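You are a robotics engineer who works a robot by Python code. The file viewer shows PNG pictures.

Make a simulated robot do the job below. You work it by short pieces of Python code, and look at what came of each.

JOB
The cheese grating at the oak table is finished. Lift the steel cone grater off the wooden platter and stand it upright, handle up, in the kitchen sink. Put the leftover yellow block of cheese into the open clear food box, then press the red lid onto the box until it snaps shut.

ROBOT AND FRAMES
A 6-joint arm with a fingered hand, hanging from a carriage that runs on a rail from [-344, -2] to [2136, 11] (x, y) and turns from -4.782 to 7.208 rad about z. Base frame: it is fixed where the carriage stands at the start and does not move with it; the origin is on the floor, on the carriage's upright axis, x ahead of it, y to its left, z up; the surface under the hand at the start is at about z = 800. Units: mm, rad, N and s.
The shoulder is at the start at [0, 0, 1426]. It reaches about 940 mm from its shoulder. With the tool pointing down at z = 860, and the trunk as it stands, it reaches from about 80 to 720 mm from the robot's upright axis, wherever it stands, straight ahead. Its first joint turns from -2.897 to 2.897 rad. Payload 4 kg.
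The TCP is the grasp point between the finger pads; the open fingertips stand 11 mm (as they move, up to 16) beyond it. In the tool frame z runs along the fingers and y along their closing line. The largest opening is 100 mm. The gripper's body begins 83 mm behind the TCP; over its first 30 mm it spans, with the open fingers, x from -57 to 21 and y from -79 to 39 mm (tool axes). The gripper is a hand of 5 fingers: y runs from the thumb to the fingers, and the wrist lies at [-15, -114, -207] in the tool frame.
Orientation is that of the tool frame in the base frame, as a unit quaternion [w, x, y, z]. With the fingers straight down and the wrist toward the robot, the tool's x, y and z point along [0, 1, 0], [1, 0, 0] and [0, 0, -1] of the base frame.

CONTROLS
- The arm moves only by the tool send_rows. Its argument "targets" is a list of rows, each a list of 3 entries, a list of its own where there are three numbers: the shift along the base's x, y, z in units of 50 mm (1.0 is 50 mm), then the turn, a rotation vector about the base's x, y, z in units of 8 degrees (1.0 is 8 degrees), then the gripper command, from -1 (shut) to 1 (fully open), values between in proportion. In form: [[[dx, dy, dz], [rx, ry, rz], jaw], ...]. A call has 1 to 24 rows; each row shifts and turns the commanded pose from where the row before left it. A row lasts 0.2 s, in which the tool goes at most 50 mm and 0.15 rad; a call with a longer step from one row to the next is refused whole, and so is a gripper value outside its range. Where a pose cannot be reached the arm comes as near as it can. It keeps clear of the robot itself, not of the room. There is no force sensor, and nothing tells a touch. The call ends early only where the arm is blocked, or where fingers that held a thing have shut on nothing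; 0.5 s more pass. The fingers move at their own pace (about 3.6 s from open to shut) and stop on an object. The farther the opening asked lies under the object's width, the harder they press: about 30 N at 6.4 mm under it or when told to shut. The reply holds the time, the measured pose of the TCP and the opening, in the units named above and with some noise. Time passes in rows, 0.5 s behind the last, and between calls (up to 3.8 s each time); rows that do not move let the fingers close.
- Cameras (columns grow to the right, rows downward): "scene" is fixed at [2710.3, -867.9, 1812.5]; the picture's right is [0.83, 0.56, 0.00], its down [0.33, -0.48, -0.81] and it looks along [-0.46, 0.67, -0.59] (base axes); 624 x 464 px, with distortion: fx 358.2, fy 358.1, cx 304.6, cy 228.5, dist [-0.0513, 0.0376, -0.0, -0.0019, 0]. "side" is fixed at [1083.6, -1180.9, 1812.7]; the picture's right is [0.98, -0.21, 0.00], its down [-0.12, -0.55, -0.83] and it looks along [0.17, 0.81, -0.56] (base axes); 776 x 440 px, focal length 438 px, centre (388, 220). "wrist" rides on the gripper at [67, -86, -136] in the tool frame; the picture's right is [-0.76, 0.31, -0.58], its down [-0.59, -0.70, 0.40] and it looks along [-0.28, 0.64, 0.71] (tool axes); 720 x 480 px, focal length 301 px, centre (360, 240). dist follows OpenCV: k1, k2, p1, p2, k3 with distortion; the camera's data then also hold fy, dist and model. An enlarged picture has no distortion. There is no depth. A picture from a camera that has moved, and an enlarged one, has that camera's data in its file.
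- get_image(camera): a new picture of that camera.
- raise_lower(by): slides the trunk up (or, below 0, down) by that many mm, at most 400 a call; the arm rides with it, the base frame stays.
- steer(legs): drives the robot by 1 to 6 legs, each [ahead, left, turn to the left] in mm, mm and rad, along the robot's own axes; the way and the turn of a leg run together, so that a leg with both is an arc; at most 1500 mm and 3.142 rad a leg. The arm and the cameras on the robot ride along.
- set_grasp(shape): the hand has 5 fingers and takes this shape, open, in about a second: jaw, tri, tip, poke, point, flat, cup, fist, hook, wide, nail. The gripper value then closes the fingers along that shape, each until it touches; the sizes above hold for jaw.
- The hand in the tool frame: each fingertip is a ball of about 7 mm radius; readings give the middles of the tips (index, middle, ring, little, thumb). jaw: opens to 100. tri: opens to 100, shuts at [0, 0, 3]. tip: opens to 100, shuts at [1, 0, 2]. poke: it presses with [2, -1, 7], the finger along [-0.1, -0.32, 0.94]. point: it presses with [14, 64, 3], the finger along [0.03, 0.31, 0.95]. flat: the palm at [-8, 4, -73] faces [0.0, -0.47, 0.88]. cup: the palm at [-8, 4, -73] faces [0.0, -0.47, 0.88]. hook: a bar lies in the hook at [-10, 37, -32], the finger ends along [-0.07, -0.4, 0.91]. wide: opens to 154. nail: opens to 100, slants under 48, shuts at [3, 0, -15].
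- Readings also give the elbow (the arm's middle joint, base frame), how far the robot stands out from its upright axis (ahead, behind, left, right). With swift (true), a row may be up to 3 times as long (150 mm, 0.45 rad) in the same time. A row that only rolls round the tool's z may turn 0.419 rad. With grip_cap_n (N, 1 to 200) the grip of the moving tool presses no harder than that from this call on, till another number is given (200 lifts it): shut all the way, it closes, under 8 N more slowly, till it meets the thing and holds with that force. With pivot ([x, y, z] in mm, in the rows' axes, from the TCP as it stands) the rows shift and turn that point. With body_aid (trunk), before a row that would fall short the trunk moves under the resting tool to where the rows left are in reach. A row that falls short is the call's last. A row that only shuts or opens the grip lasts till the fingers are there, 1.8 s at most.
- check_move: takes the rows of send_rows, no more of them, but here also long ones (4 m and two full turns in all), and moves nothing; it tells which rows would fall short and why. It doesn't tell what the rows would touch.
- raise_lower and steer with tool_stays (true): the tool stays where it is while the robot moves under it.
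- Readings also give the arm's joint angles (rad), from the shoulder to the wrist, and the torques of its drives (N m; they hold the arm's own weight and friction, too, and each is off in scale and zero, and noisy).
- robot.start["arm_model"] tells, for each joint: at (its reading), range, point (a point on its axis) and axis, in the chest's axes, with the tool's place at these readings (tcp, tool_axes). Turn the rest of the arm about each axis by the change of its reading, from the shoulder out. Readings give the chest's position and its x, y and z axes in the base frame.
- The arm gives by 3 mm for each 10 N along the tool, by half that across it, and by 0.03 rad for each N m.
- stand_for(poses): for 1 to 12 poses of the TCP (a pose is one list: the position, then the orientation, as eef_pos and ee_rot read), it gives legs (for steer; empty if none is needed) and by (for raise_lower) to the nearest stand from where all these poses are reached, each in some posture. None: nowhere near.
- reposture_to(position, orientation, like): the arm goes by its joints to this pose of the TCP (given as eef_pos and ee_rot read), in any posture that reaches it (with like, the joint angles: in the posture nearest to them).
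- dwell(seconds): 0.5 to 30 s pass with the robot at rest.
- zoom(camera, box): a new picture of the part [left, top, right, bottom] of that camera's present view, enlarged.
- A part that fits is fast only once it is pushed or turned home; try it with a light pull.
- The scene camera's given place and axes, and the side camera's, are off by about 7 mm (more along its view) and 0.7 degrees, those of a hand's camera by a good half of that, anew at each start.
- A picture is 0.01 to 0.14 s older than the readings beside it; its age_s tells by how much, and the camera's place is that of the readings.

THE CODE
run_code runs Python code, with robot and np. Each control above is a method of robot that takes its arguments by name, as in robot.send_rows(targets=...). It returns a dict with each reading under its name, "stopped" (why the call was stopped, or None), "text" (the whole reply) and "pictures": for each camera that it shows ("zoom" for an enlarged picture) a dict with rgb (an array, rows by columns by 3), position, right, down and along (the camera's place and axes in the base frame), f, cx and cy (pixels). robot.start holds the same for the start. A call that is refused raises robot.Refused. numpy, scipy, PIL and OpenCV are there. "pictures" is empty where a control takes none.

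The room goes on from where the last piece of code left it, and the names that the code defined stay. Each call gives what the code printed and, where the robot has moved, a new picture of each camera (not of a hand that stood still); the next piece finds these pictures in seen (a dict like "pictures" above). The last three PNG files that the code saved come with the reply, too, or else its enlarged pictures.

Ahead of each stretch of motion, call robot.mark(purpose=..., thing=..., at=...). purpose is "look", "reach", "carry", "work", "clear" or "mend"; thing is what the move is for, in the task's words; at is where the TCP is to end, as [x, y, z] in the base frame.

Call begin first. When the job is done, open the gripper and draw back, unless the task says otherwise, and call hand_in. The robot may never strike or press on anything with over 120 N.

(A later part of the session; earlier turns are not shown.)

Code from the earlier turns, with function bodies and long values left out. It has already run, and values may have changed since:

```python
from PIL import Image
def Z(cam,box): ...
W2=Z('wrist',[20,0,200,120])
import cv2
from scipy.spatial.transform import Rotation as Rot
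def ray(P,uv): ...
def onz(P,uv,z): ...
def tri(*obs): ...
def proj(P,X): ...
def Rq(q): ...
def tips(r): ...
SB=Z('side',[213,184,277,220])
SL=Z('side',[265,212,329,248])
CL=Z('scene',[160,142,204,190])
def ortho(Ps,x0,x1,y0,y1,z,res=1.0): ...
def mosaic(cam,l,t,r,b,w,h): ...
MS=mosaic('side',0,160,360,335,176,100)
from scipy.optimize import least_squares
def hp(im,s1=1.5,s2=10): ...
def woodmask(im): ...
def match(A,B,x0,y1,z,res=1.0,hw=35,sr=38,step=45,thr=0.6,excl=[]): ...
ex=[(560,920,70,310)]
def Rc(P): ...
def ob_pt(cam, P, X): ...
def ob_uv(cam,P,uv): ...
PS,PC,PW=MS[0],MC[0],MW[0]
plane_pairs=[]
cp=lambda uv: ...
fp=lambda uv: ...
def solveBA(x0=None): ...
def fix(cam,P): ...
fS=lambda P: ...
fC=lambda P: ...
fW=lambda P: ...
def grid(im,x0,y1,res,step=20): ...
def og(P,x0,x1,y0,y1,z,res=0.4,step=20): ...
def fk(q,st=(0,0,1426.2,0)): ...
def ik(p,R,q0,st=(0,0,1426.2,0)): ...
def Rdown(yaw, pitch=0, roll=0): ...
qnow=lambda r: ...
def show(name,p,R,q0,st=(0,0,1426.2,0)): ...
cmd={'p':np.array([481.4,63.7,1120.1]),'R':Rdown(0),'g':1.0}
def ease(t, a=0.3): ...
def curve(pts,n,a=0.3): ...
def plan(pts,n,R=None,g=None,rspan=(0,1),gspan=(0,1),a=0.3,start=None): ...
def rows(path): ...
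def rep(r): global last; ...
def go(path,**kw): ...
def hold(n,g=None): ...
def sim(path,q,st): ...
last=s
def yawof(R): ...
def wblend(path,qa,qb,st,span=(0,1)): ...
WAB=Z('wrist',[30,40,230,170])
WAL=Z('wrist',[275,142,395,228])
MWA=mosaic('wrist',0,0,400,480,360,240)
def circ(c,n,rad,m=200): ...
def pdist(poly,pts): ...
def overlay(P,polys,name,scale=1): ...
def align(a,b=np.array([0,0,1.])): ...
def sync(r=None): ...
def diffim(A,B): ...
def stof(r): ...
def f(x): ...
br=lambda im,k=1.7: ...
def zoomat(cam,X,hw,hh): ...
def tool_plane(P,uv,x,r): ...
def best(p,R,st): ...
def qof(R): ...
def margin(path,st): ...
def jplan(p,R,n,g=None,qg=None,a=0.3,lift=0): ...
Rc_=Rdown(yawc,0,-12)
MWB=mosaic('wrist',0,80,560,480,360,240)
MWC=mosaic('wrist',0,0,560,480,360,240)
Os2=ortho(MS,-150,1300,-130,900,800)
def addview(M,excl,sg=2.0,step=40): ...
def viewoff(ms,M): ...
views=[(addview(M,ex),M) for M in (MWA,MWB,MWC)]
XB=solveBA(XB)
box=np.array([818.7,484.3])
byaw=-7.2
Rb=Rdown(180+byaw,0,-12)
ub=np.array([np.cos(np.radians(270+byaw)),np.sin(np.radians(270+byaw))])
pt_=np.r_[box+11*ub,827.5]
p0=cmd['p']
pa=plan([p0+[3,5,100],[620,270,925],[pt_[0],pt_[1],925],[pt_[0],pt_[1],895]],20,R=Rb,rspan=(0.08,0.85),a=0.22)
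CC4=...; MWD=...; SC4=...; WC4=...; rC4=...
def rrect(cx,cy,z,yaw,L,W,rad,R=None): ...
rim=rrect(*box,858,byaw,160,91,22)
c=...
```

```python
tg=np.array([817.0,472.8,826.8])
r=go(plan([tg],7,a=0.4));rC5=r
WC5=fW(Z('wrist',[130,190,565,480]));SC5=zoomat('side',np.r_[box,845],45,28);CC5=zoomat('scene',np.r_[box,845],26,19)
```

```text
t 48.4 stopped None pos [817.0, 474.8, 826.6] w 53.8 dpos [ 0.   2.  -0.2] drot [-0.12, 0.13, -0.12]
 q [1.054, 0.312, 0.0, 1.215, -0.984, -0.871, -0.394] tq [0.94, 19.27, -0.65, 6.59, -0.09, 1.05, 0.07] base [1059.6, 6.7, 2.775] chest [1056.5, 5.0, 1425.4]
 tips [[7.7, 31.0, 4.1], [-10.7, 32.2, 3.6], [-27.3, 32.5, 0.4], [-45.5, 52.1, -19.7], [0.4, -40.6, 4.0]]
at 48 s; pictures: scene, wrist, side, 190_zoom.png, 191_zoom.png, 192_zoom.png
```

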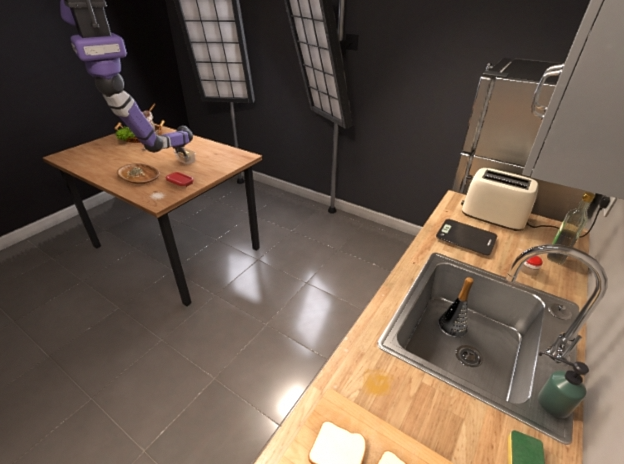

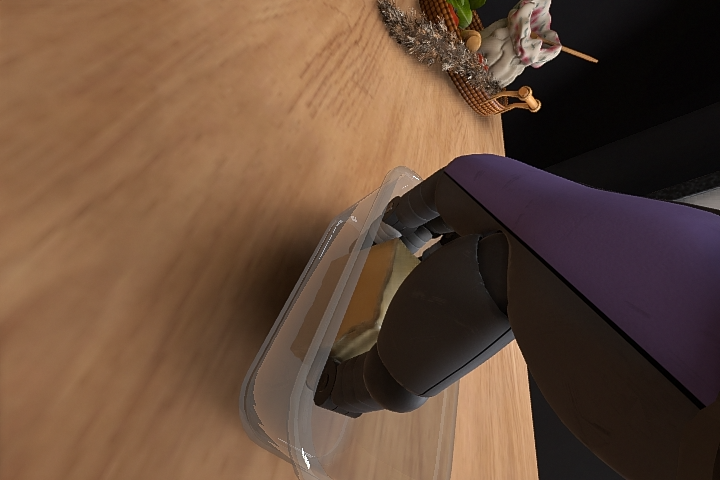

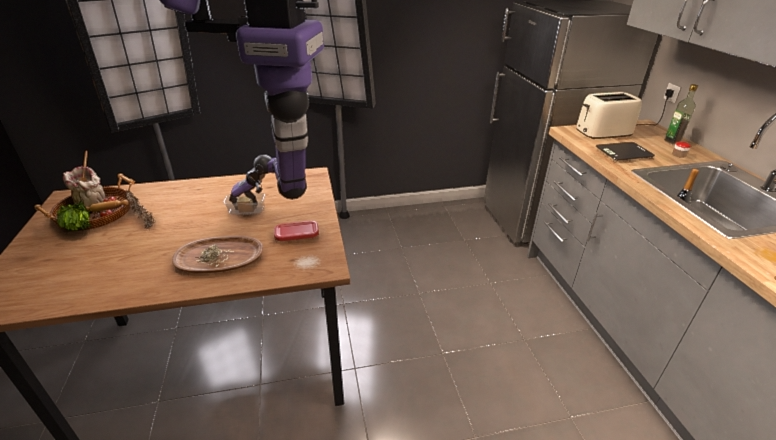

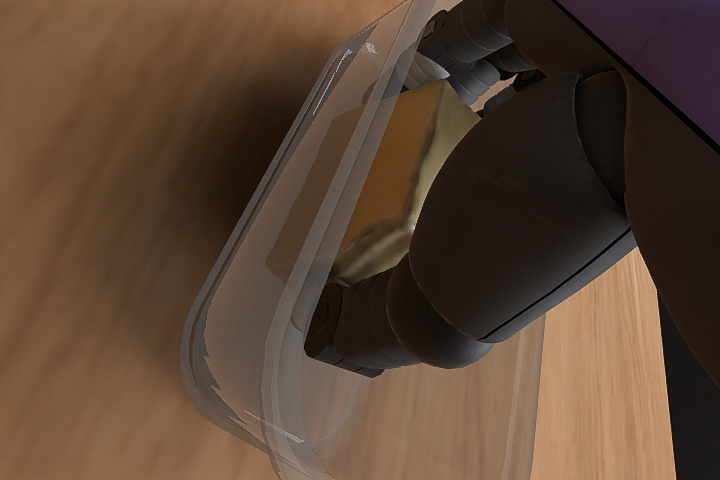

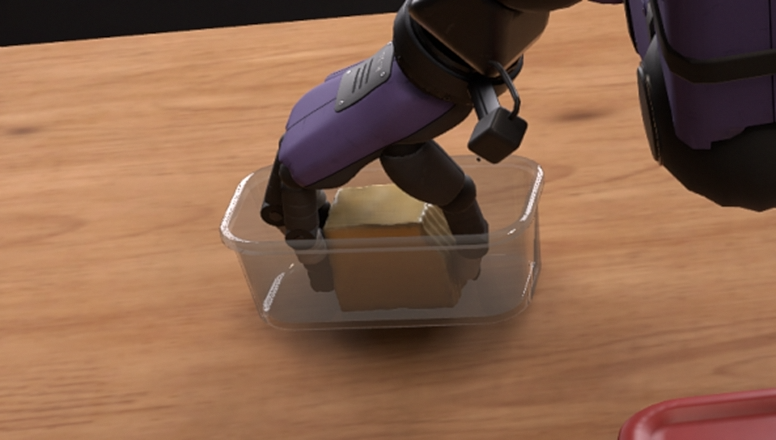

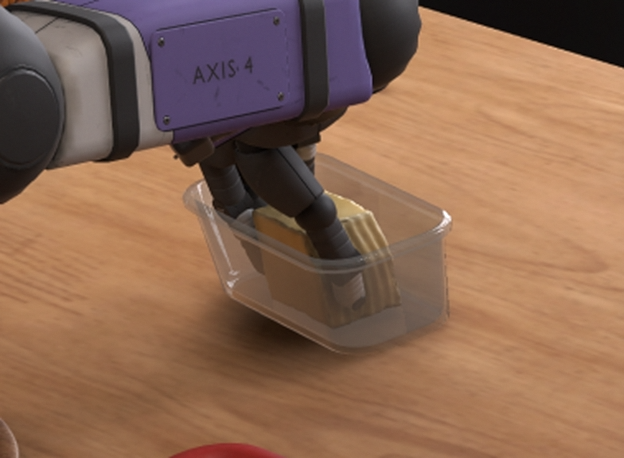

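```python
robot.mark(purpose='clear',thing='yellow block of cheese',at=[818,473,900])
r=go(hold(1,g=0.5))
SC5=zoomat('side',np.r_[box,845],45,28)
Image.fromarray(np.vstack([np.hstack([og(P,925,1125,200,335,z,0.42) for P in (fS(SL),fC(CL),fW(WAL))]) for z in (825,808,800)])).save('b.png')
Image.fromarray(SC5['rgb']).save('a.png')
lid=np.array([1023.5,266.5])
pa=plan([cmd['p']+[1,0,110],[1020,266.5,925],[1020,266.5,862]],19,R=Rdown(90),rspan=(0.13,0.95),a=0.2)
print(max(np.linalg.norm(x[0]) for x in rows(pa)),max(np.linalg.norm(x[1]) for x in rows(pa)))
sim(pa,qnow(last),stof(last))
print(robot.check_move(targets=rows(pa+[(np.array([1020,266.5,817]),Rdown(90),0.5)]))['text'])
```

```text
t 49.9 stopped None pos [817.5, 472.7, 827.4] w 72.2 dpos [ 0.5 -0.1  0.6] drot [-0.29, -0.03, -0.14]
 q [1.052, 0.311, 0.0, 1.213, -0.981, -0.871, -0.398] tq [-0.02, 20.55, -0.95, 7.22, -0.17, 1.22, 0.04] base [1059.6, 6.7, 2.775] chest [1056.5, 5.0, 1425.3]
 tips [[7.0, 43.4, 3.0], [-10.5, 44.7, 2.9], [-27.4, 44.8, 0.7], [-44.1, 51.7, -18.6], [0.3, -46.7, 3.1]]
0.5007068167590251 0.8375075139639728
0 [817.1 472.8 830.1] [1.05, 0.31, 1.23, -0.99, -0.88, -0.39] err 0.0 elbow [1034.5  152.2 1083.2] w [ 997.8  397.7 1037.1]
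1 [817.5 472.4 840. ] [1.06, 0.31, 1.26, -1.03, -0.9, -0.34] err 0.0 elbow [1035.1  152.7 1083.4] w [ 999.3  399.8 1045.5]
2 [819.4 470.6 856.2] [1.07, 0.31, 1.31, -1.1, -0.92, -0.26] err 0.0 elbow [1036.5  153.6 1083.6] w [1003.   402.7 1059.8]
3 [824.8 465.3 877.8] [1.08, 0.31, 1.4, -1.21, -0.95, -0.13] err 0.0 elbow [1039.4  152.2 1082.9] w [1010.1  402.9 1079.5]
4 [835.  455.1 898.1] [1.1, 0.26, 1.55, -1.26, -0.99, 0.05] err 0.0 elbow [1043.4  135.2 1075.9] w [1018.   385.5 1097.1]
5 [849.  441.  913.3] [1.12, 0.2, 1.68, -1.3, -1.03, 0.21] err 0.0 elbow [1047.8  115.4 1069. ] w [1028.3  363.7 1110.6]
6 [865.1 424.6 923. ] [1.15, 0.14, 1.81, -1.33, -1.06, 0.34] err 0.0 elbow [1052.    92.6 1062.7] w [1039.4  338.3 1119.3]
7 [882.2 407.2 928.5] [1.18, 0.07, 1.92, -1.32, -1.1, 0.43] err 0.0 elbow [1055.2   66.9 1057.4] w [1050.   310.4 1123.7]
8 [899.7 389.4 930.9] [1.21, -0.01, 2.02, -1.29, -1.13, 0.49] err 0.0 elbow [1056.8   38.  1053.7] w [1059.1  280.3 1124.5]
9 [917.2 371.5 931. ] [1.24, -0.1, 2.1, -1.21, -1.15, 0.49] err 0.0 elbow [1056.5    5.4 1052.2] w [1065.9  247.9 1122.1]
10 [934.7 353.6 929.6] [1.26, -0.2, 2.17, -1.06, -1.17, 0.43] err 0.0 elbow [1054.4  -30.7 1053.9] w [1068.9  213.2 1117.5]
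11 [952.1 335.9 926.9] [1.26, -0.3, 2.23, -0.84, -1.18, 0.31] err 0.0 elbow [1052.3  -69.2 1059.7] w [1066.4  177.5 1112. ]
12 [969.3 318.2 922.6] [1.21, -0.4, 2.27, -0.54, -1.16, 0.16] err 0.0 elbow [1055.1 -105.9 1069.1] w [1058.3  143.8 1106.8]
13 [986.2 301.  915.8] [1.12, -0.49, 2.3, -0.22, -1.14, 0.03] err 0.0 elbow [1067.3 -135.  1079.6] w [1048.   115.7 1102.3]
14 [1002.   284.9  905.1] [1.01, -0.55, 2.3, 0.08, -1.09, -0.06] err 0.0 elbow [1087.4 -153.4 1088.9] w [1039.1   94.3 1096.6]
15 [1013.8  272.9  889.7] [0.89, -0.58, 2.27, 0.32, -1.03, -0.07] err 0.0 elbow [1109.3 -159.5 1094.6] w [1032.2   80.8 1087.3]
16 [1018.8  267.7  875. ] [0.85, -0.59, 2.23, 0.38, -0.99, -0.04] err 0.0 elbow [1116.6 -161.1 1096.7] w [1031.    75.6 1076.9]
17 [1019.9  266.6  865.3] [0.88, -0.6, 2.21, 0.34, -0.96, -0.02] err 0.0 elbow [1112.4 -164.  1097.4] w [1033.6   74.3 1069.4]
18 [1020.   266.5  862. ] [0.89, -0.6, 2.2, 0.33, -0.95, -0.01] err 0.0 elbow [1111.4 -164.2 1097.4] w [1034.1   74.2 1066.9]
every row is in reach
fingertips at the last pose, as now bent (base frame): [[1014.0, 310.0, 813.0], [1032.0, 311.0, 813.0], [1049.0, 311.0, 815.0], [1065.0, 317.0, 835.0], [1021.0, 220.0, 813.0]]
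at 50 s; pictures: scene, wrist, side, b.png, a.png
```

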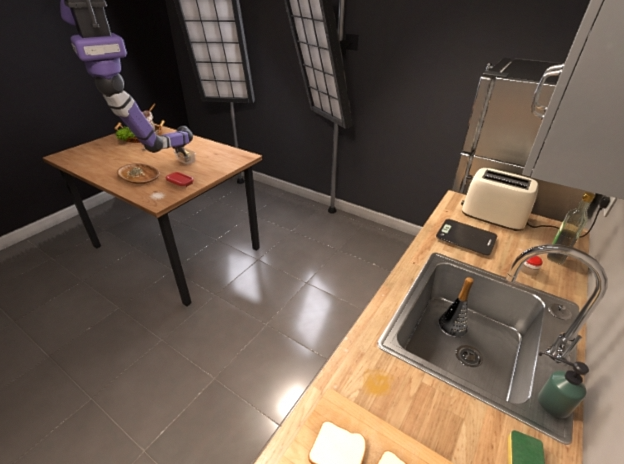

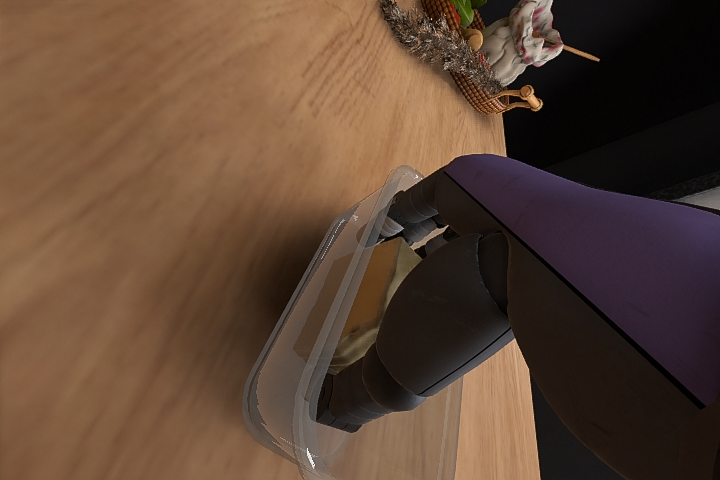

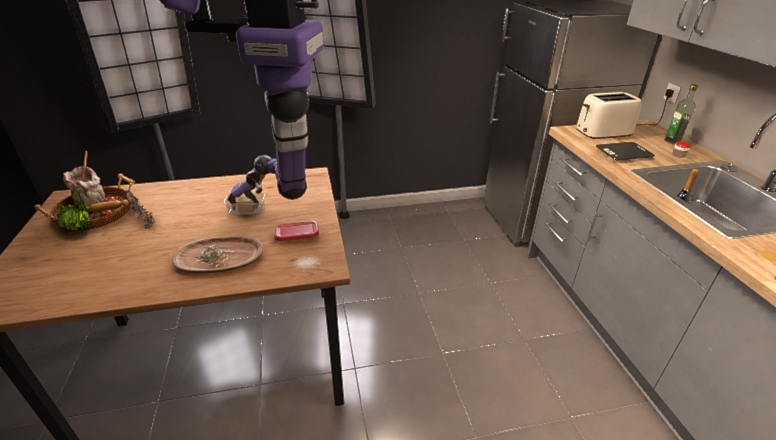

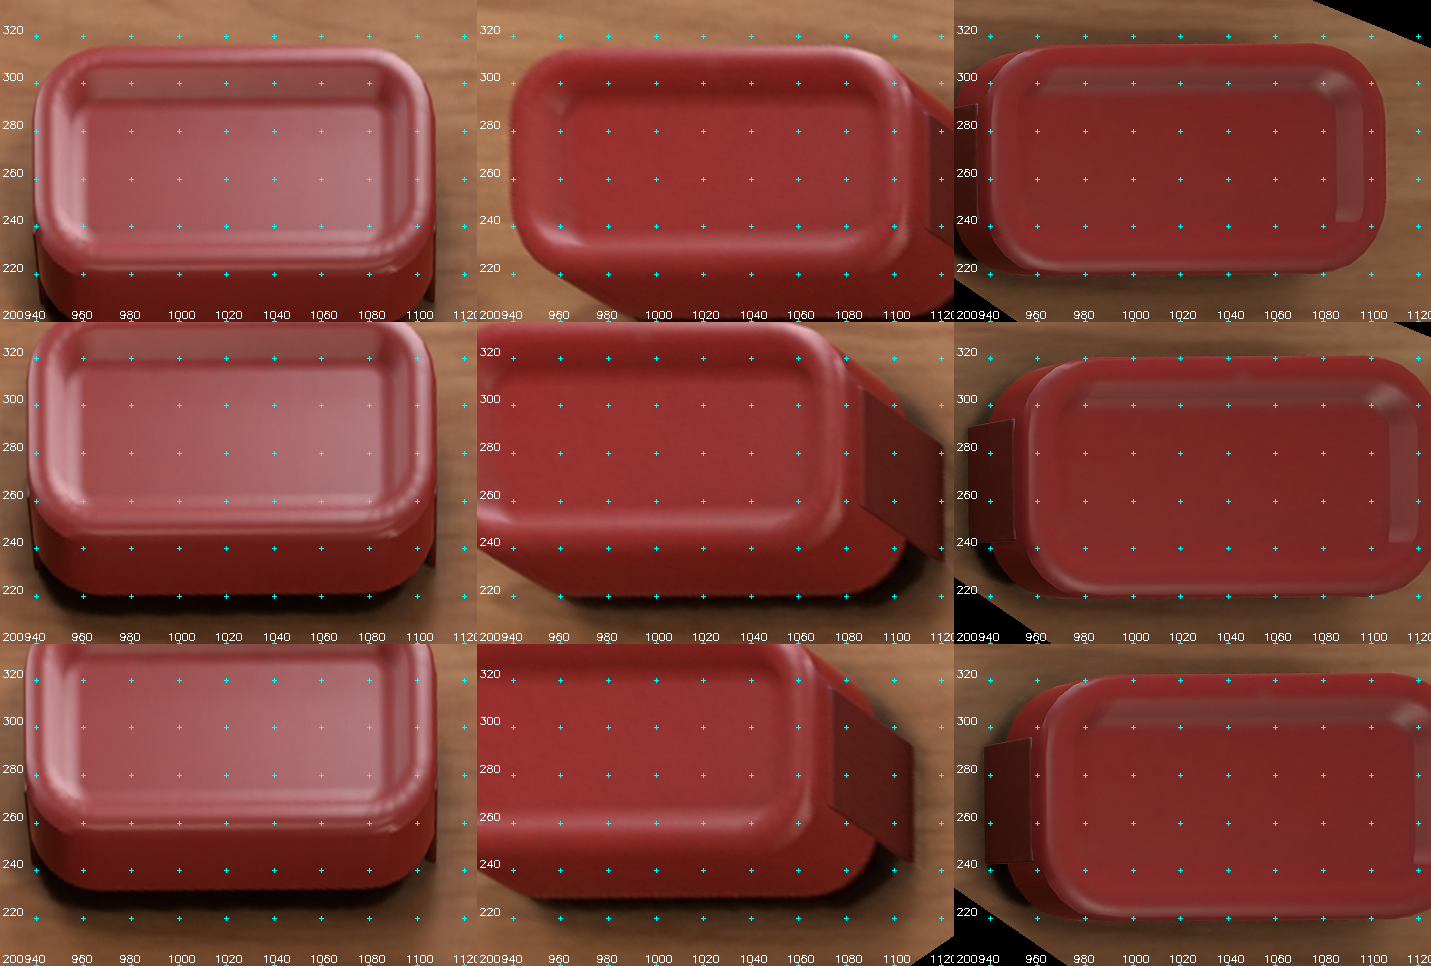

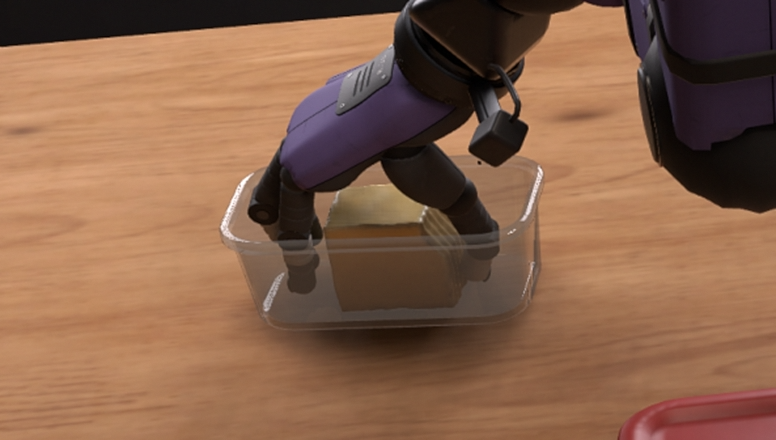

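```python
lid=np.array([1022.7,268.0]);pl_=np.array([1018.5,268.0,817])
pa=plan([cmd['p']+[0,0,15],cmd['p']+[0,0,102],[pl_[0],pl_[1],922],[pl_[0],pl_[1],858]],20,R=Rdown(90.2),g=1,rspan=(0.16,0.95),gspan=(0.35,1),a=0.2)
print(max(np.linalg.norm(x[0]) for x in rows(pa)),max(np.linalg.norm(x[1]) for x in rows(pa)),margin(pa,stof(last)))
for p,R,g in pa[:7]:print(p,round(yawof(R),1))
c=robot.check_move(targets=rows(pa))['text'];print(c)
if c.startswith('every'):
    robot.mark(purpose='reach',thing='red lid',at=pl_.tolist())
    r=go(pa)
    if not r['stopped']:
        r=robot.set_grasp(shape='wide');rep(r);cmd['g']=1;rL0=r
    MWE=mosaic('wrist',0,0,560,480,360,240)
    WL1=Z('wrist',[130,190,565,480]);SC6=zoomat('side',np.r_[box,835],36,22);CC6=zoomat('scene',np.r_[box,835],20,15)
```

```text
0.4912522752148145 0.8238927329963993 0.15
[817.  472.8 829.9] 172.8
[817.  472.8 839.1] 172.8
[817.  472.8 854.4] 172.8
[817.  472.8 875.9] 172.8
[820.3 469.5 899.5] 169.9
[834.3 455.2 913.3] 163.4
[850.8 438.4 920. ] 156.9
every row is in reach
fingertips at the last pose, as now bent (base frame): [[1013.0, 312.0, 854.0], [1031.0, 313.0, 854.0], [1048.0, 313.0, 856.0], [1064.0, 319.0, 876.0], [1020.0, 222.0, 854.0]]
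t 54.3 stopped None pos [1018.7, 267.4, 857.0] w 98.6 dpos [ 0.2 -0.6 -1. ] drot [0.23, 0.23, 0.03]
 q [0.915, -0.6, 0.0, 2.18, 0.283, -0.929, 0.0] tq [0.59, -1.58, -0.57, 8.01, -0.21, 1.29, 0.08] base [1059.6, 6.7, 2.775] chest [1056.5, 5.0, 1425.4]
 tips [[6.2, 55.2, 0.0], [-10.7, 57.0, 4.1], [-28.2, 58.4, 0.5], [-42.6, 53.9, -20.9], [-0.7, -58.0, 3.1]]
t 55.2 stopped None pos [1018.6, 267.4, 856.9] w 151.0 dpos [ 0.1 -0.6 -1.1] drot [0.23, 0.23, 0.03]
 q [0.915, -0.6, 0.0, 2.18, 0.283, -0.929, 0.0] tq [0.1, -2.04, -0.39, 7.57, -0.06, 1.24, 0.1] base [1059.6, 6.7, 2.775] chest [1056.5, 5.0, 1425.3]
 tips [[6.2, 81.9, -19.0], [-11.2, 80.9, -14.2], [-27.7, 83.3, -17.6], [-46.6, 73.9, -38.8], [0.0, -83.7, -14.0]]
at 55 s; pictures: scene, wrist, side, 207_zoom.png, 208_zoom.png, 209_zoom.png
```

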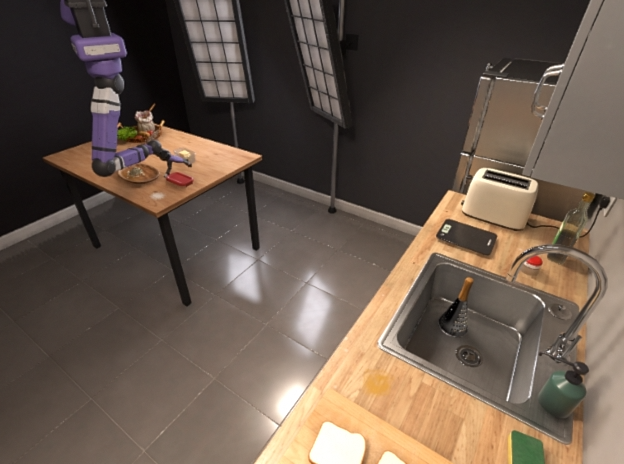

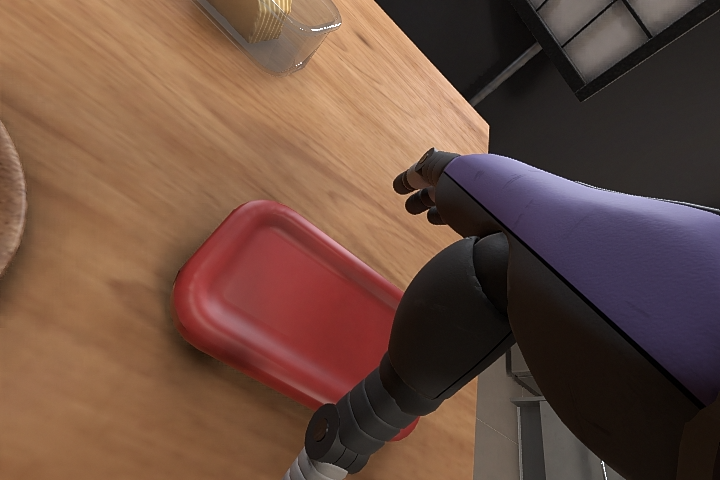

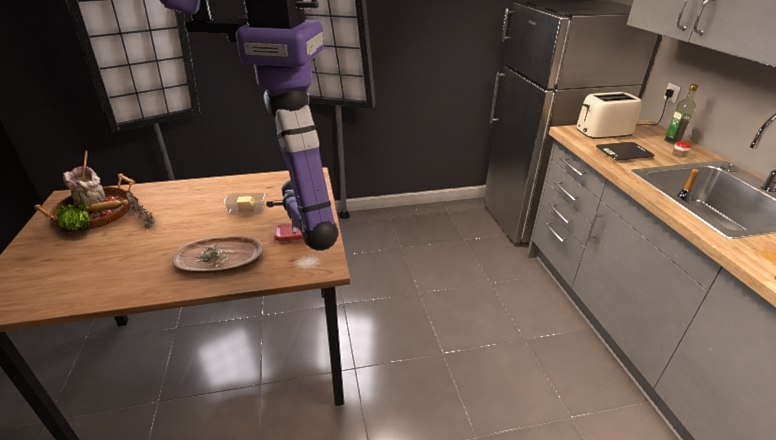

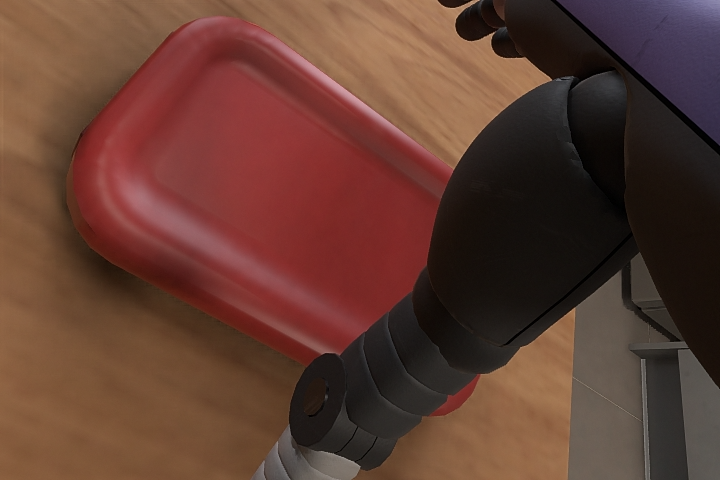

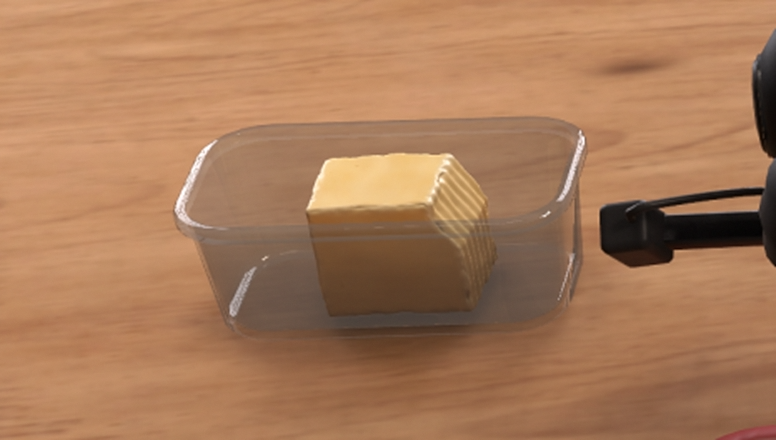

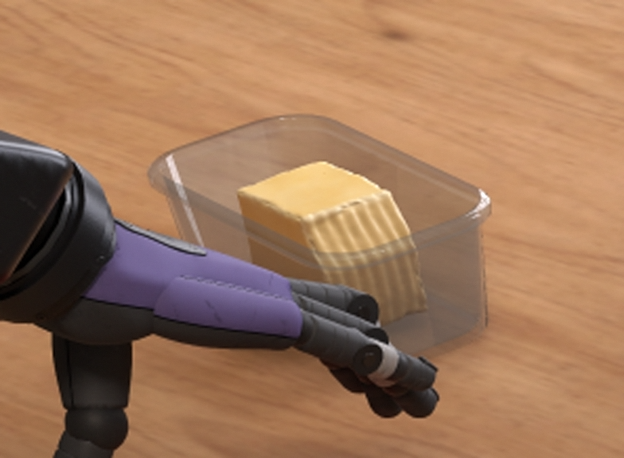

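```python
for n,a,b in (('fl',(308,211),(238,192)),('bl',(328,158),(322,162)),('fr',(429,206),(302,216)),('br',(448,155),(386,191))):print(n,tri((SC6,a),(CC6,b)))
ex2=ex+[(720,930,420,640),(920,1120,200,340)]
v2=[(addview(M,ex2,step=30),M) for M in (MWD,MWE)]
for v in v2:
    if v[0]:print(viewoff(*v))
def lidmodel(c,R):
    # c: centre of the lid at the skirt's lower edge
    out=[rrect(*c,0,167,97,25,R=R),rrect(*(c+R[:,2]*16),0,166,96,25,R=R)]
    for sx in(-1,1):out.append(c+np.array([[sx*85,-24.5,12],[sx*85,24.5,12],[sx*85,24.5,-8],[sx*85,-24.5,-8],[sx*85,-24.5,12]])@R.T)
    return out
Rz=lambda a:Rot.from_euler('z',a,degrees=True).as_matrix()
overlay(fW(WL1),lidmodel(np.r_[lid,808],Rz(0.2)),'a.png',2)
Image.fromarray(np.hstack([overlay(SC6,[rim],None),overlay(CC6,[rim],None)[:440]])).save('b.png')
```

```text
fl (array([789.6, 465.6, 855.8]), [0.3, 0.3])
bl (array([794.6, 507.4, 856.1]), [0.5, 0.5])
fr (array([838.5, 459.8, 857.5]), [1.0, 1.0])
br (array([844. , 500.9, 856.5]), [0.1, 0.1])
(17, array([ 2.5, -1.4,  0. ]), array([0.5, 0.3, 0. ]))
(29, array([ 0.6, -4.5,  0. ]), array([0.6, 1.9, 0. ]))
at 55 s; pictures: a.png, b.png
```

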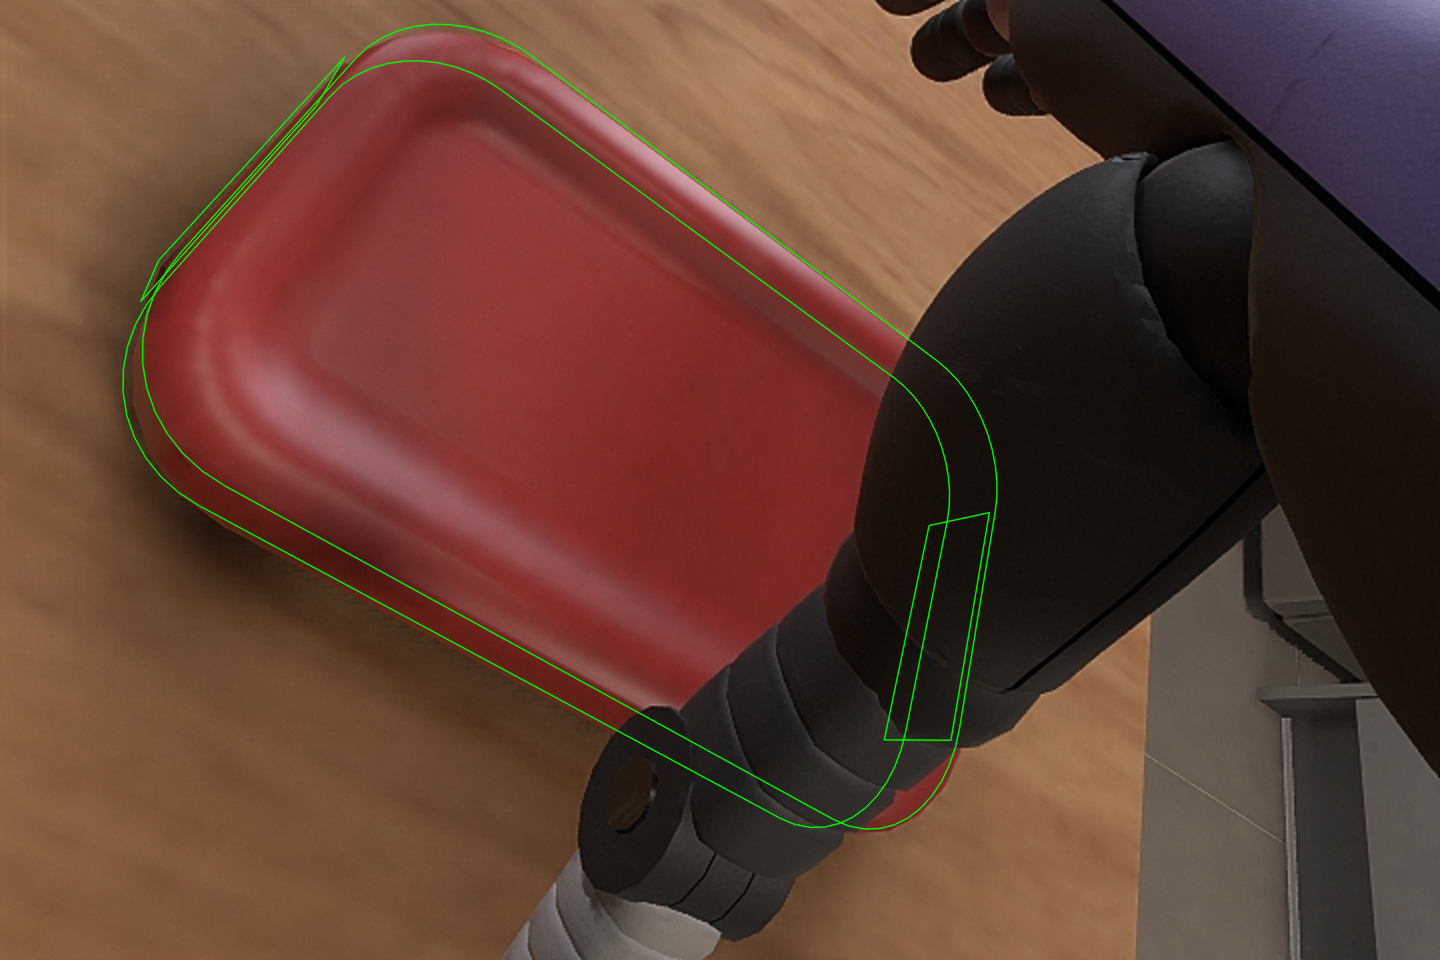

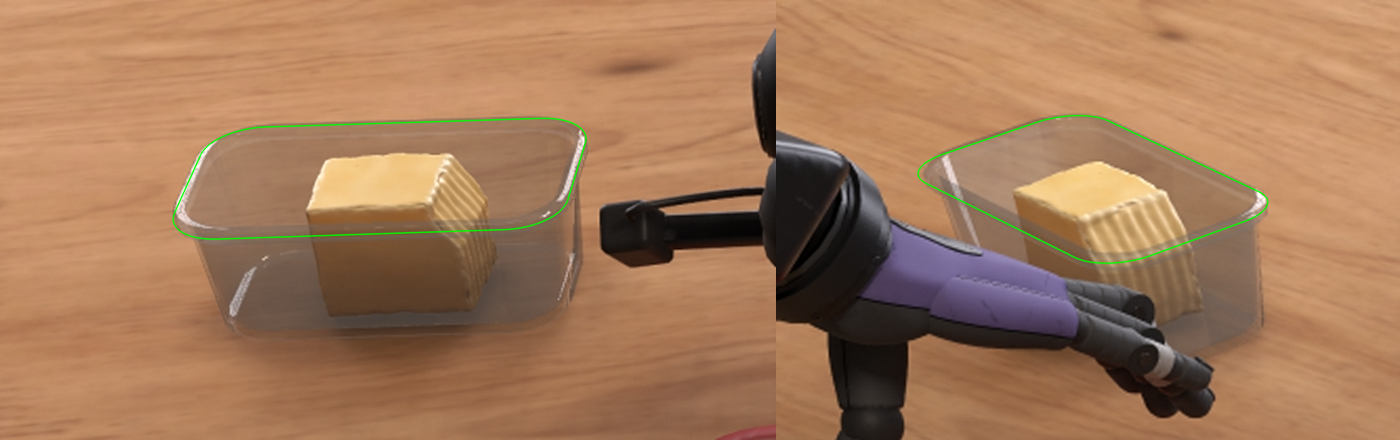

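```python
XB=solveBA(XB)
for v in views+v2:
    if v[0]:print(viewoff(*v))
r=go(plan([[1019,267.6,818]],6,g=0.44));rL1=r
print(tips(r))
WL2=Z('wrist',[130,150,565,470]);CL2=zoomat('scene',np.r_[lid,825],22,16)
```

```text
rms 0.4410208966758509 max 2.952812682916999
[  6.    2.4  -7.1  -0.6   2.8  -1.9   3.2  -4.4  -0.2  -1.1   2.7  -6.3   1.    1.7   1.2  -0.1   1.3   7.3 799.4 908.3 314.6 204.2 452.8   3.7]
[0.4 0.9 0.5 1.6 1.  1.2 0.4 0.9 0.4 2.3 1.  1.9 0.7 0.9 0.7 0.6 0.4 0.5 0.6 0.8 0.9 0.9 0.3 0.9]
(31, array([-1.4,  0.6,  0. ]), array([0.4, 0.4, 0. ]))
(26, array([-0.1,  0.5, -0. ]), array([0.4, 1.1, 0. ]))
(4, array([-0.7,  1.4,  0. ]), array([0.4, 0.3, 0. ]))
(17, array([-0.3, -0.1, -0. ]), array([0.4, 0.2, 0. ]))
(29, array([-0.4, -1.1,  0. ]), array([0.6, 1.3, 0. ]))
t 56.9 stopped None pos [1020.4, 267.4, 818.2] w 116.4 dpos [ 1.4 -0.2  0.2] drot [0.23, 0.23, 0.03]
 q [0.955, -0.581, 0.0, 2.053, 0.213, -0.822, 0.04] tq [0.39, -1.22, -0.43, 7.24, -0.16, 1.28, 0.06] base [1059.6, 6.7, 2.775] chest [1056.5, 5.0, 1425.3]
 tips [[5.4, 62.2, -4.9], [-10.5, 63.6, -0.8], [-27.4, 62.5, -3.0], [-44.4, 58.9, -24.6], [-0.4, -65.3, 0.1]]
[[1014.8  329.6  823.4]
 [1030.6  331.   819.2]
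 [1047.6  330.   821.3]
 [1064.7  326.4  842.9]
 [1021.1  202.1  817.8]]
at 57 s; pictures: scene, wrist, side, 212_zoom.png, 213_zoom.png
```

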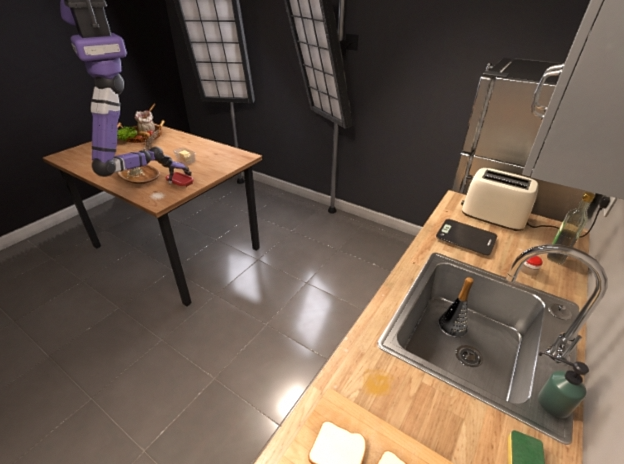

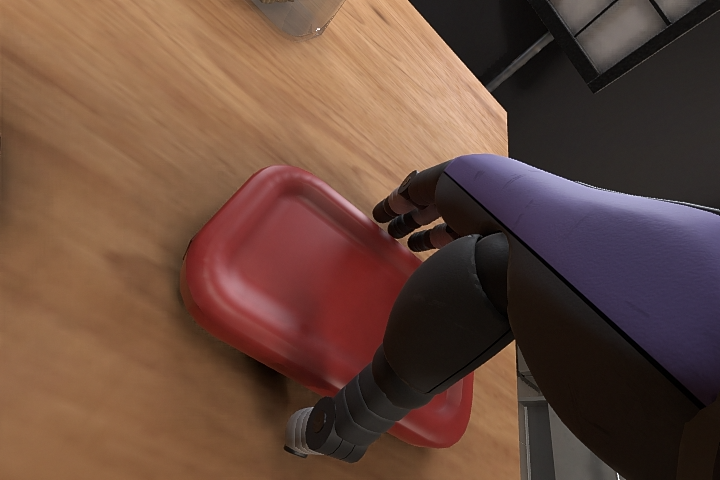

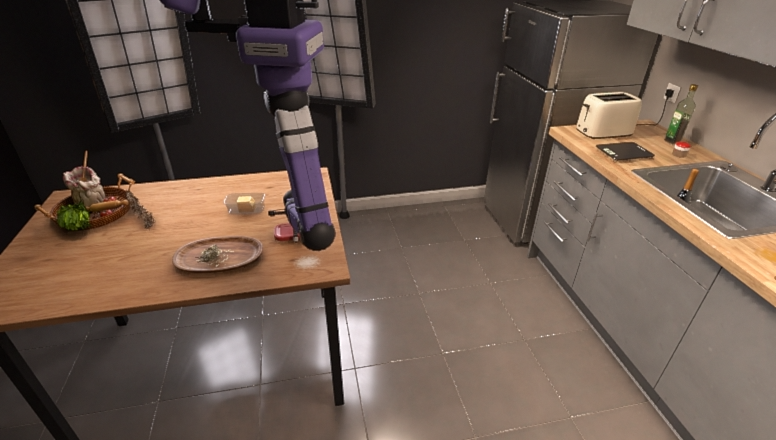

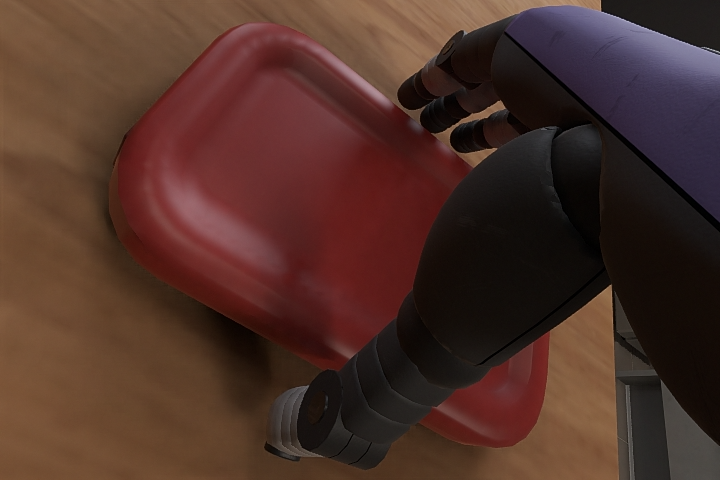

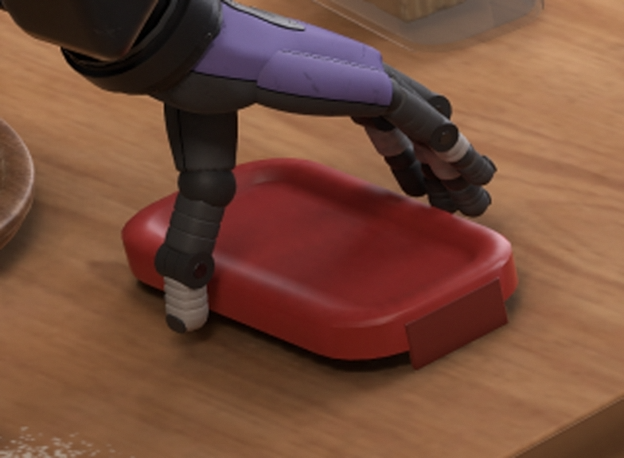

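```python
p=cmd['p']+[0,0.5,-1.5]
r=go([(p,cmd['R'],0.36),(p,cmd['R'],-1)],grip_cap_n=10);rL2=r
print(tips(r))
WL3=Z('wrist',[130,150,565,470]);CL3=zoomat('scene',np.r_[lid,825],22,16)
Image.fromarray(np.hstack([diffim(WL2,WL3)[:458],diffim(CL2,CL3)])).save('a.png')
Image.fromarray(np.hstack([WL3['rgb'][:458],CL3['rgb']])).save('b.png')
```

```text
t 59.0 stopped None pos [1019.8, 268.7, 817.2] w 96.9 dpos [0.8 0.6 0.7] drot [0.46, 0.12, 0.03]
 q [0.956, -0.581, 0.0, 2.047, 0.209, -0.815, 0.042] tq [0.38, -2.12, -0.21, 7.16, -0.15, 0.68, 0.02] base [1059.6, 6.7, 2.775] chest [1056.5, 5.1, 1425.4]
 tips [[6.4, 52.5, 1.0], [-11.5, 49.6, 4.5], [-26.3, 52.0, 0.8], [-42.8, 44.5, -17.0], [-0.1, -57.9, 3.6]]
[[1013.2  321.2  816.6]
 [1031.1  318.4  813.1]
 [1045.9  320.8  816.8]
 [1062.5  313.2  834.5]
 [1020.1  210.8  813.1]]
at 59 s; pictures: scene, wrist, side, a.png, b.png
```

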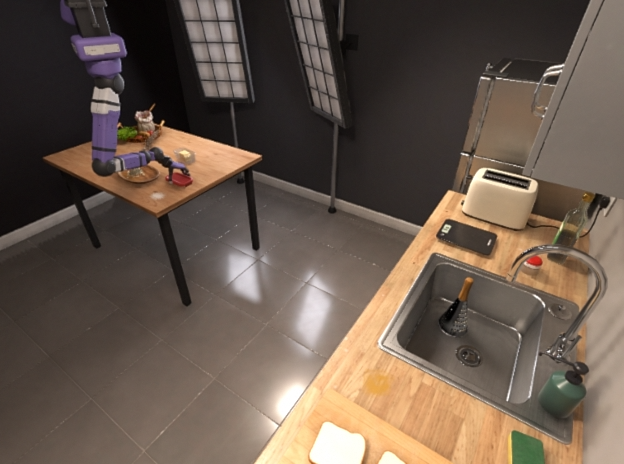

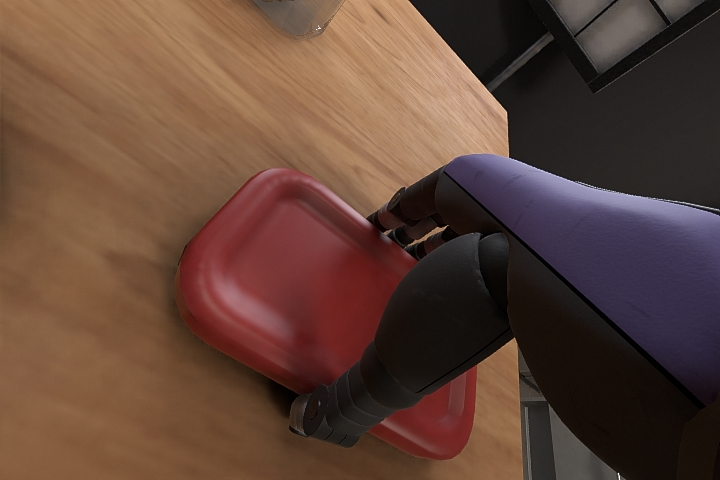

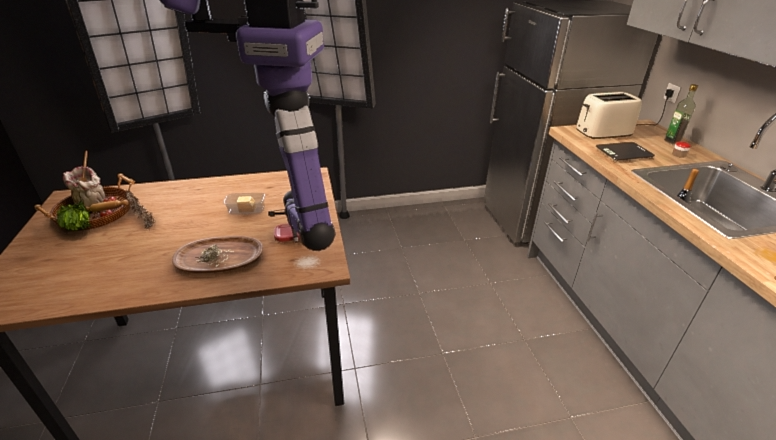

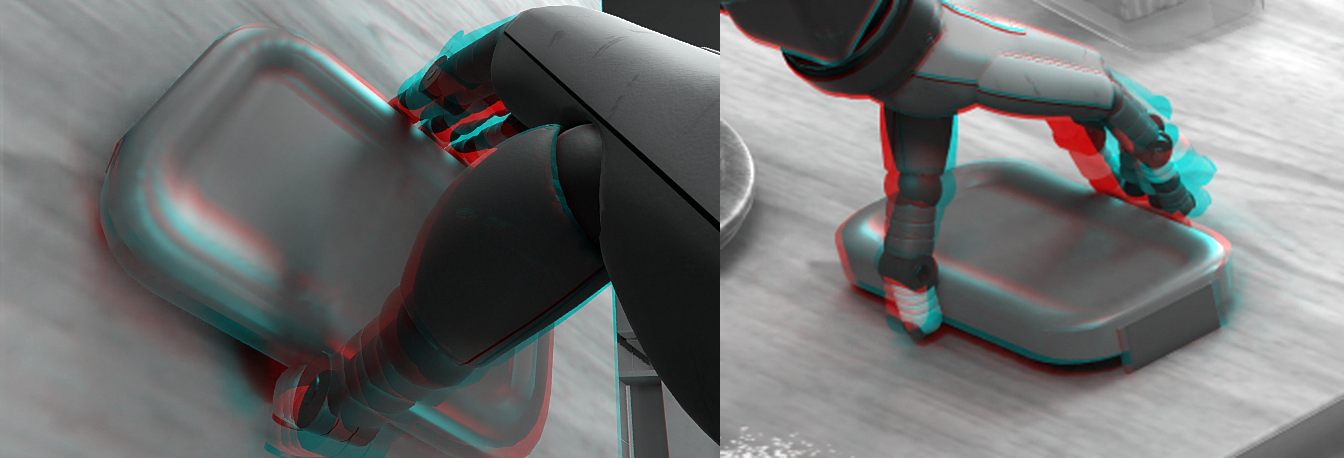

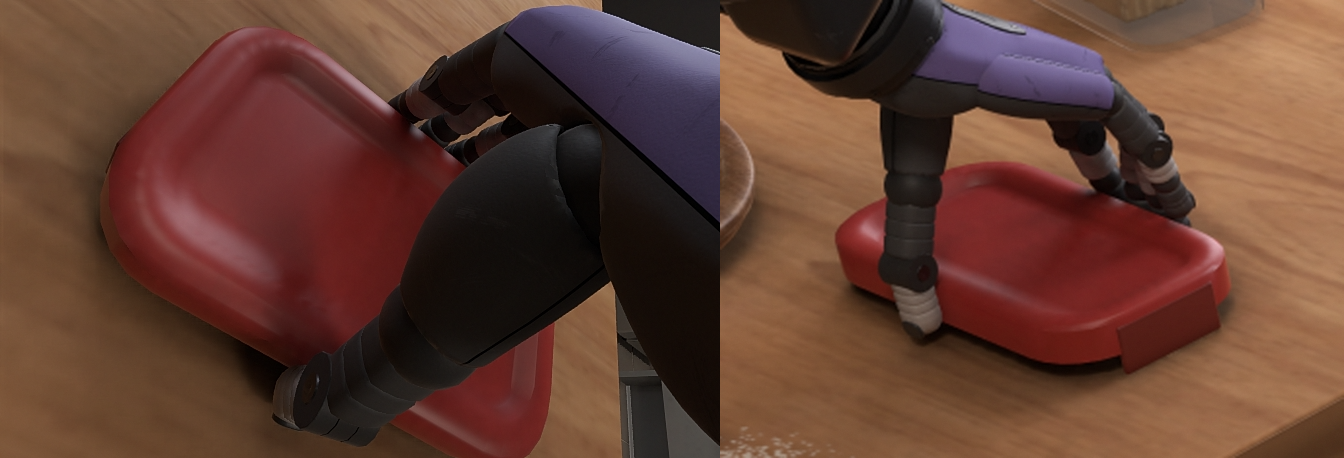

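```python
from scipy.spatial import ConvexHull
from scipy.ndimage import map_coordinates
def redpts(P,step=4):
    im=cv2.GaussianBlur(P['rgb'].astype(np.float32),(0,0),0.8);R,G,B=im[...,0],im[...,1],im[...,2]
    m=(((G-B)/(R-B+1e-3)<0.24)&(R-G>0.22*R)&(R-B>12)&(B<G+0.5*(R-G))).astype(np.uint8)
    m=cv2.morphologyEx(m,cv2.MORPH_OPEN,np.ones((2,2),np.uint8)) if False else m
    hand=((R-B<0.22*R+2)&(R<110)|(B>R)).astype(np.uint8);hand=cv2.dilate(cv2.erode(hand,np.ones((3,3),np.uint8)),np.ones((15,15),np.uint8))
    cs,_=cv2.findContours(m,cv2.RETR_EXTERNAL,cv2.CHAIN_APPROX_NONE);out=[];H,W=m.shape
    F=(R-2.2*G+1.2*B)
    for c in cs:
        if cv2.contourArea(c)<600:continue
        c=c[:,0].astype(float);t=np.roll(c,-4,0)-np.roll(c,4,0);t/=np.linalg.norm(t,axis=1)[:,None]+1e-9;n=np.c_[-t[:,1],t[:,0]]
        for p,nn in zip(c[::step],n[::step]):
            if not(6<p[0]<W-7 and 6<p[1]<H-7) or hand[int(p[1]),int(p[0])]:continue
            ss=np.arange(-3,3.01,0.25);q=p+ss[:,None]*nn
            v=np.stack([map_coordinates(im[...,k],[q[:,1],q[:,0]],order=1) for k in range(3)],1)
            g=np.linalg.norm(np.diff(v,axis=0),axis=1)**2;s_=((ss[1:]+ss[:-1])/2*g).sum()/g.sum()
            out.append(p+s_*nn+0.5)
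    return np.array(out)
def lidparts(sh,c,R):
    L,W,rad,h1,d1,h2,d2,fx,fw,fb,ft=sh
    body=np.vstack([rrect(*(c+R[:,2]*h),0,L-2*d,W-2*d,rad-d,R=R) for h,d in ((0,0),(h1,d1),(h2,d2))])
    fl=[c+np.array([[sx*x,y,z] for x in (fx,fx-1.5) for y in(-fw,fw) for z in (fb,ft)])@R.T for sx in (-1,1)]
    return [body]+fl
def hulls(P,parts):
    out=[]
    for X in parts:
        uv=proj(P,X);h=ConvexHull(uv);out.append((uv,h))
    return out
def sdist(P,parts,pts):
    return np.min([(pts@h.equations[:,:2].T+h.equations[:,2]).max(1) for uv,h in hulls(P,parts)],axis=0)
def mmpx(P,c):return ((c-P['position'])@P['along'])/P['f']
def drawfit(P,parts,pts=None):
    im=P['rgb'].copy()
    for uv,h in hulls(P,parts):cv2.polylines(im,[np.round((uv[h.vertices]-0.5)*16).astype(np.int32)],True,(0,255,0),1,cv2.LINE_AA,4)
    if pts is not None:
        for p in pts:cv2.circle(im,(int(p[0]),int(p[1])),1,(0,120,255),-1)
    return im
VL=[fS(SL),fC(CL),fW(WAL),fW(WL1),fW(WL2)];PT=[redpts(P) for P in VL];print([len(p) for p in PT])
sh0=np.array([167,97,25,14,0.5,18,4,85,24.5,-8,12.])
def f(x):
    r_=list((x[:11]-sh0)/3);
    for i,(P,pts) in enumerate(zip(VL,PT)):
        c=x[11:14]+x[15+3*i:18+3*i];r_+=list(x[15+3*i:18+3*i]/0.4)
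        r_+=list(sdist(P,lidparts(x[:11],c,Rz(x[14])),pts)*mmpx(P,c)/0.6)
    return np.array(r_)
so=least_squares(f,np.r_[sh0,lid,808,0.2,np.zeros(15)],loss='cauchy',diff_step=None);x=so.x;SH=x[:11];lid0=x[11:15].copy()
print(SH,x[11:15],x[15:].reshape(-1,3),np.median(np.abs(so.fun))*0.6)
ims=[cv2.resize(drawfit(P,lidparts(SH,x[11:14]+x[15+3*i:18+3*i],Rz(x[14])),PT[i]),(720,480)) for i,P in enumerate(VL)]
Image.fromarray(np.vstack([np.hstack(ims[:2]),np.hstack([ims[2],ims[4]])])).save('a.png')
```

```text
code44:18: RuntimeWarning: invalid value encountered in scalar divide
  g=np.linalg.norm(np.diff(v,axis=0),axis=1)**2;s_=((ss[1:]+ss[:-1])/2*g).sum()/g.sum()
[345, 151, 263, 224, 332]
Traceback (most recent call last):
  File "code44", line 48, in <module>
    so=least_squares(f,np.r_[sh0,lid,808,0.2,np.zeros(15)],loss='cauchy',diff_step=None);x=so.x;SH=x[:11];lid0=x[11:15].copy()
ValueError: Residuals are not finite in the initial point.
at 59 s; pictures: none, as the robot has not moved
```

```python
_rp=redpts
def redpts(P,step=4):
    with np.errstate(all='ignore'):p=_rp(P,step)
    return p[np.isfinite(p).all(1)]
PT=[redpts(P) for P in VL]
so=least_squares(f,np.r_[sh0,lid,808,0.2,np.zeros(15)],loss='cauchy',max_nfev=40);x=so.x;SH=x[:11];lid0=x[11:15].copy()
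print(SH,x[11:15],x[15:].reshape(-1,3),np.median(np.abs(so.fun))*0.6)
ims=[cv2.resize(drawfit(P,lidparts(SH,x[11:14]+x[15+3*i:18+3*i],Rz(x[14])),PT[i]),(720,480)) for i,P in enumerate(VL)]
Image.fromarray(np.vstack([np.hstack(ims[:2]),np.hstack([ims[2],ims[4]])])).save('a.png')
```

```text
[168.6  97.   29.7  15.1  -0.2  18.1   3.4  84.9  24.7  -9.1  13.1] [1024.   266.9  809.1    0.2] [[ 0.5 -0.1 -0.9]
 [ 0.  -1.2 -0.5]
 [-1.   0.   0.3]
 [-0.3 -0.  -0. ]
 [ 0.1  0.3  0.7]] 0.13611966616767035
at 59 s; pictures: a.png
```

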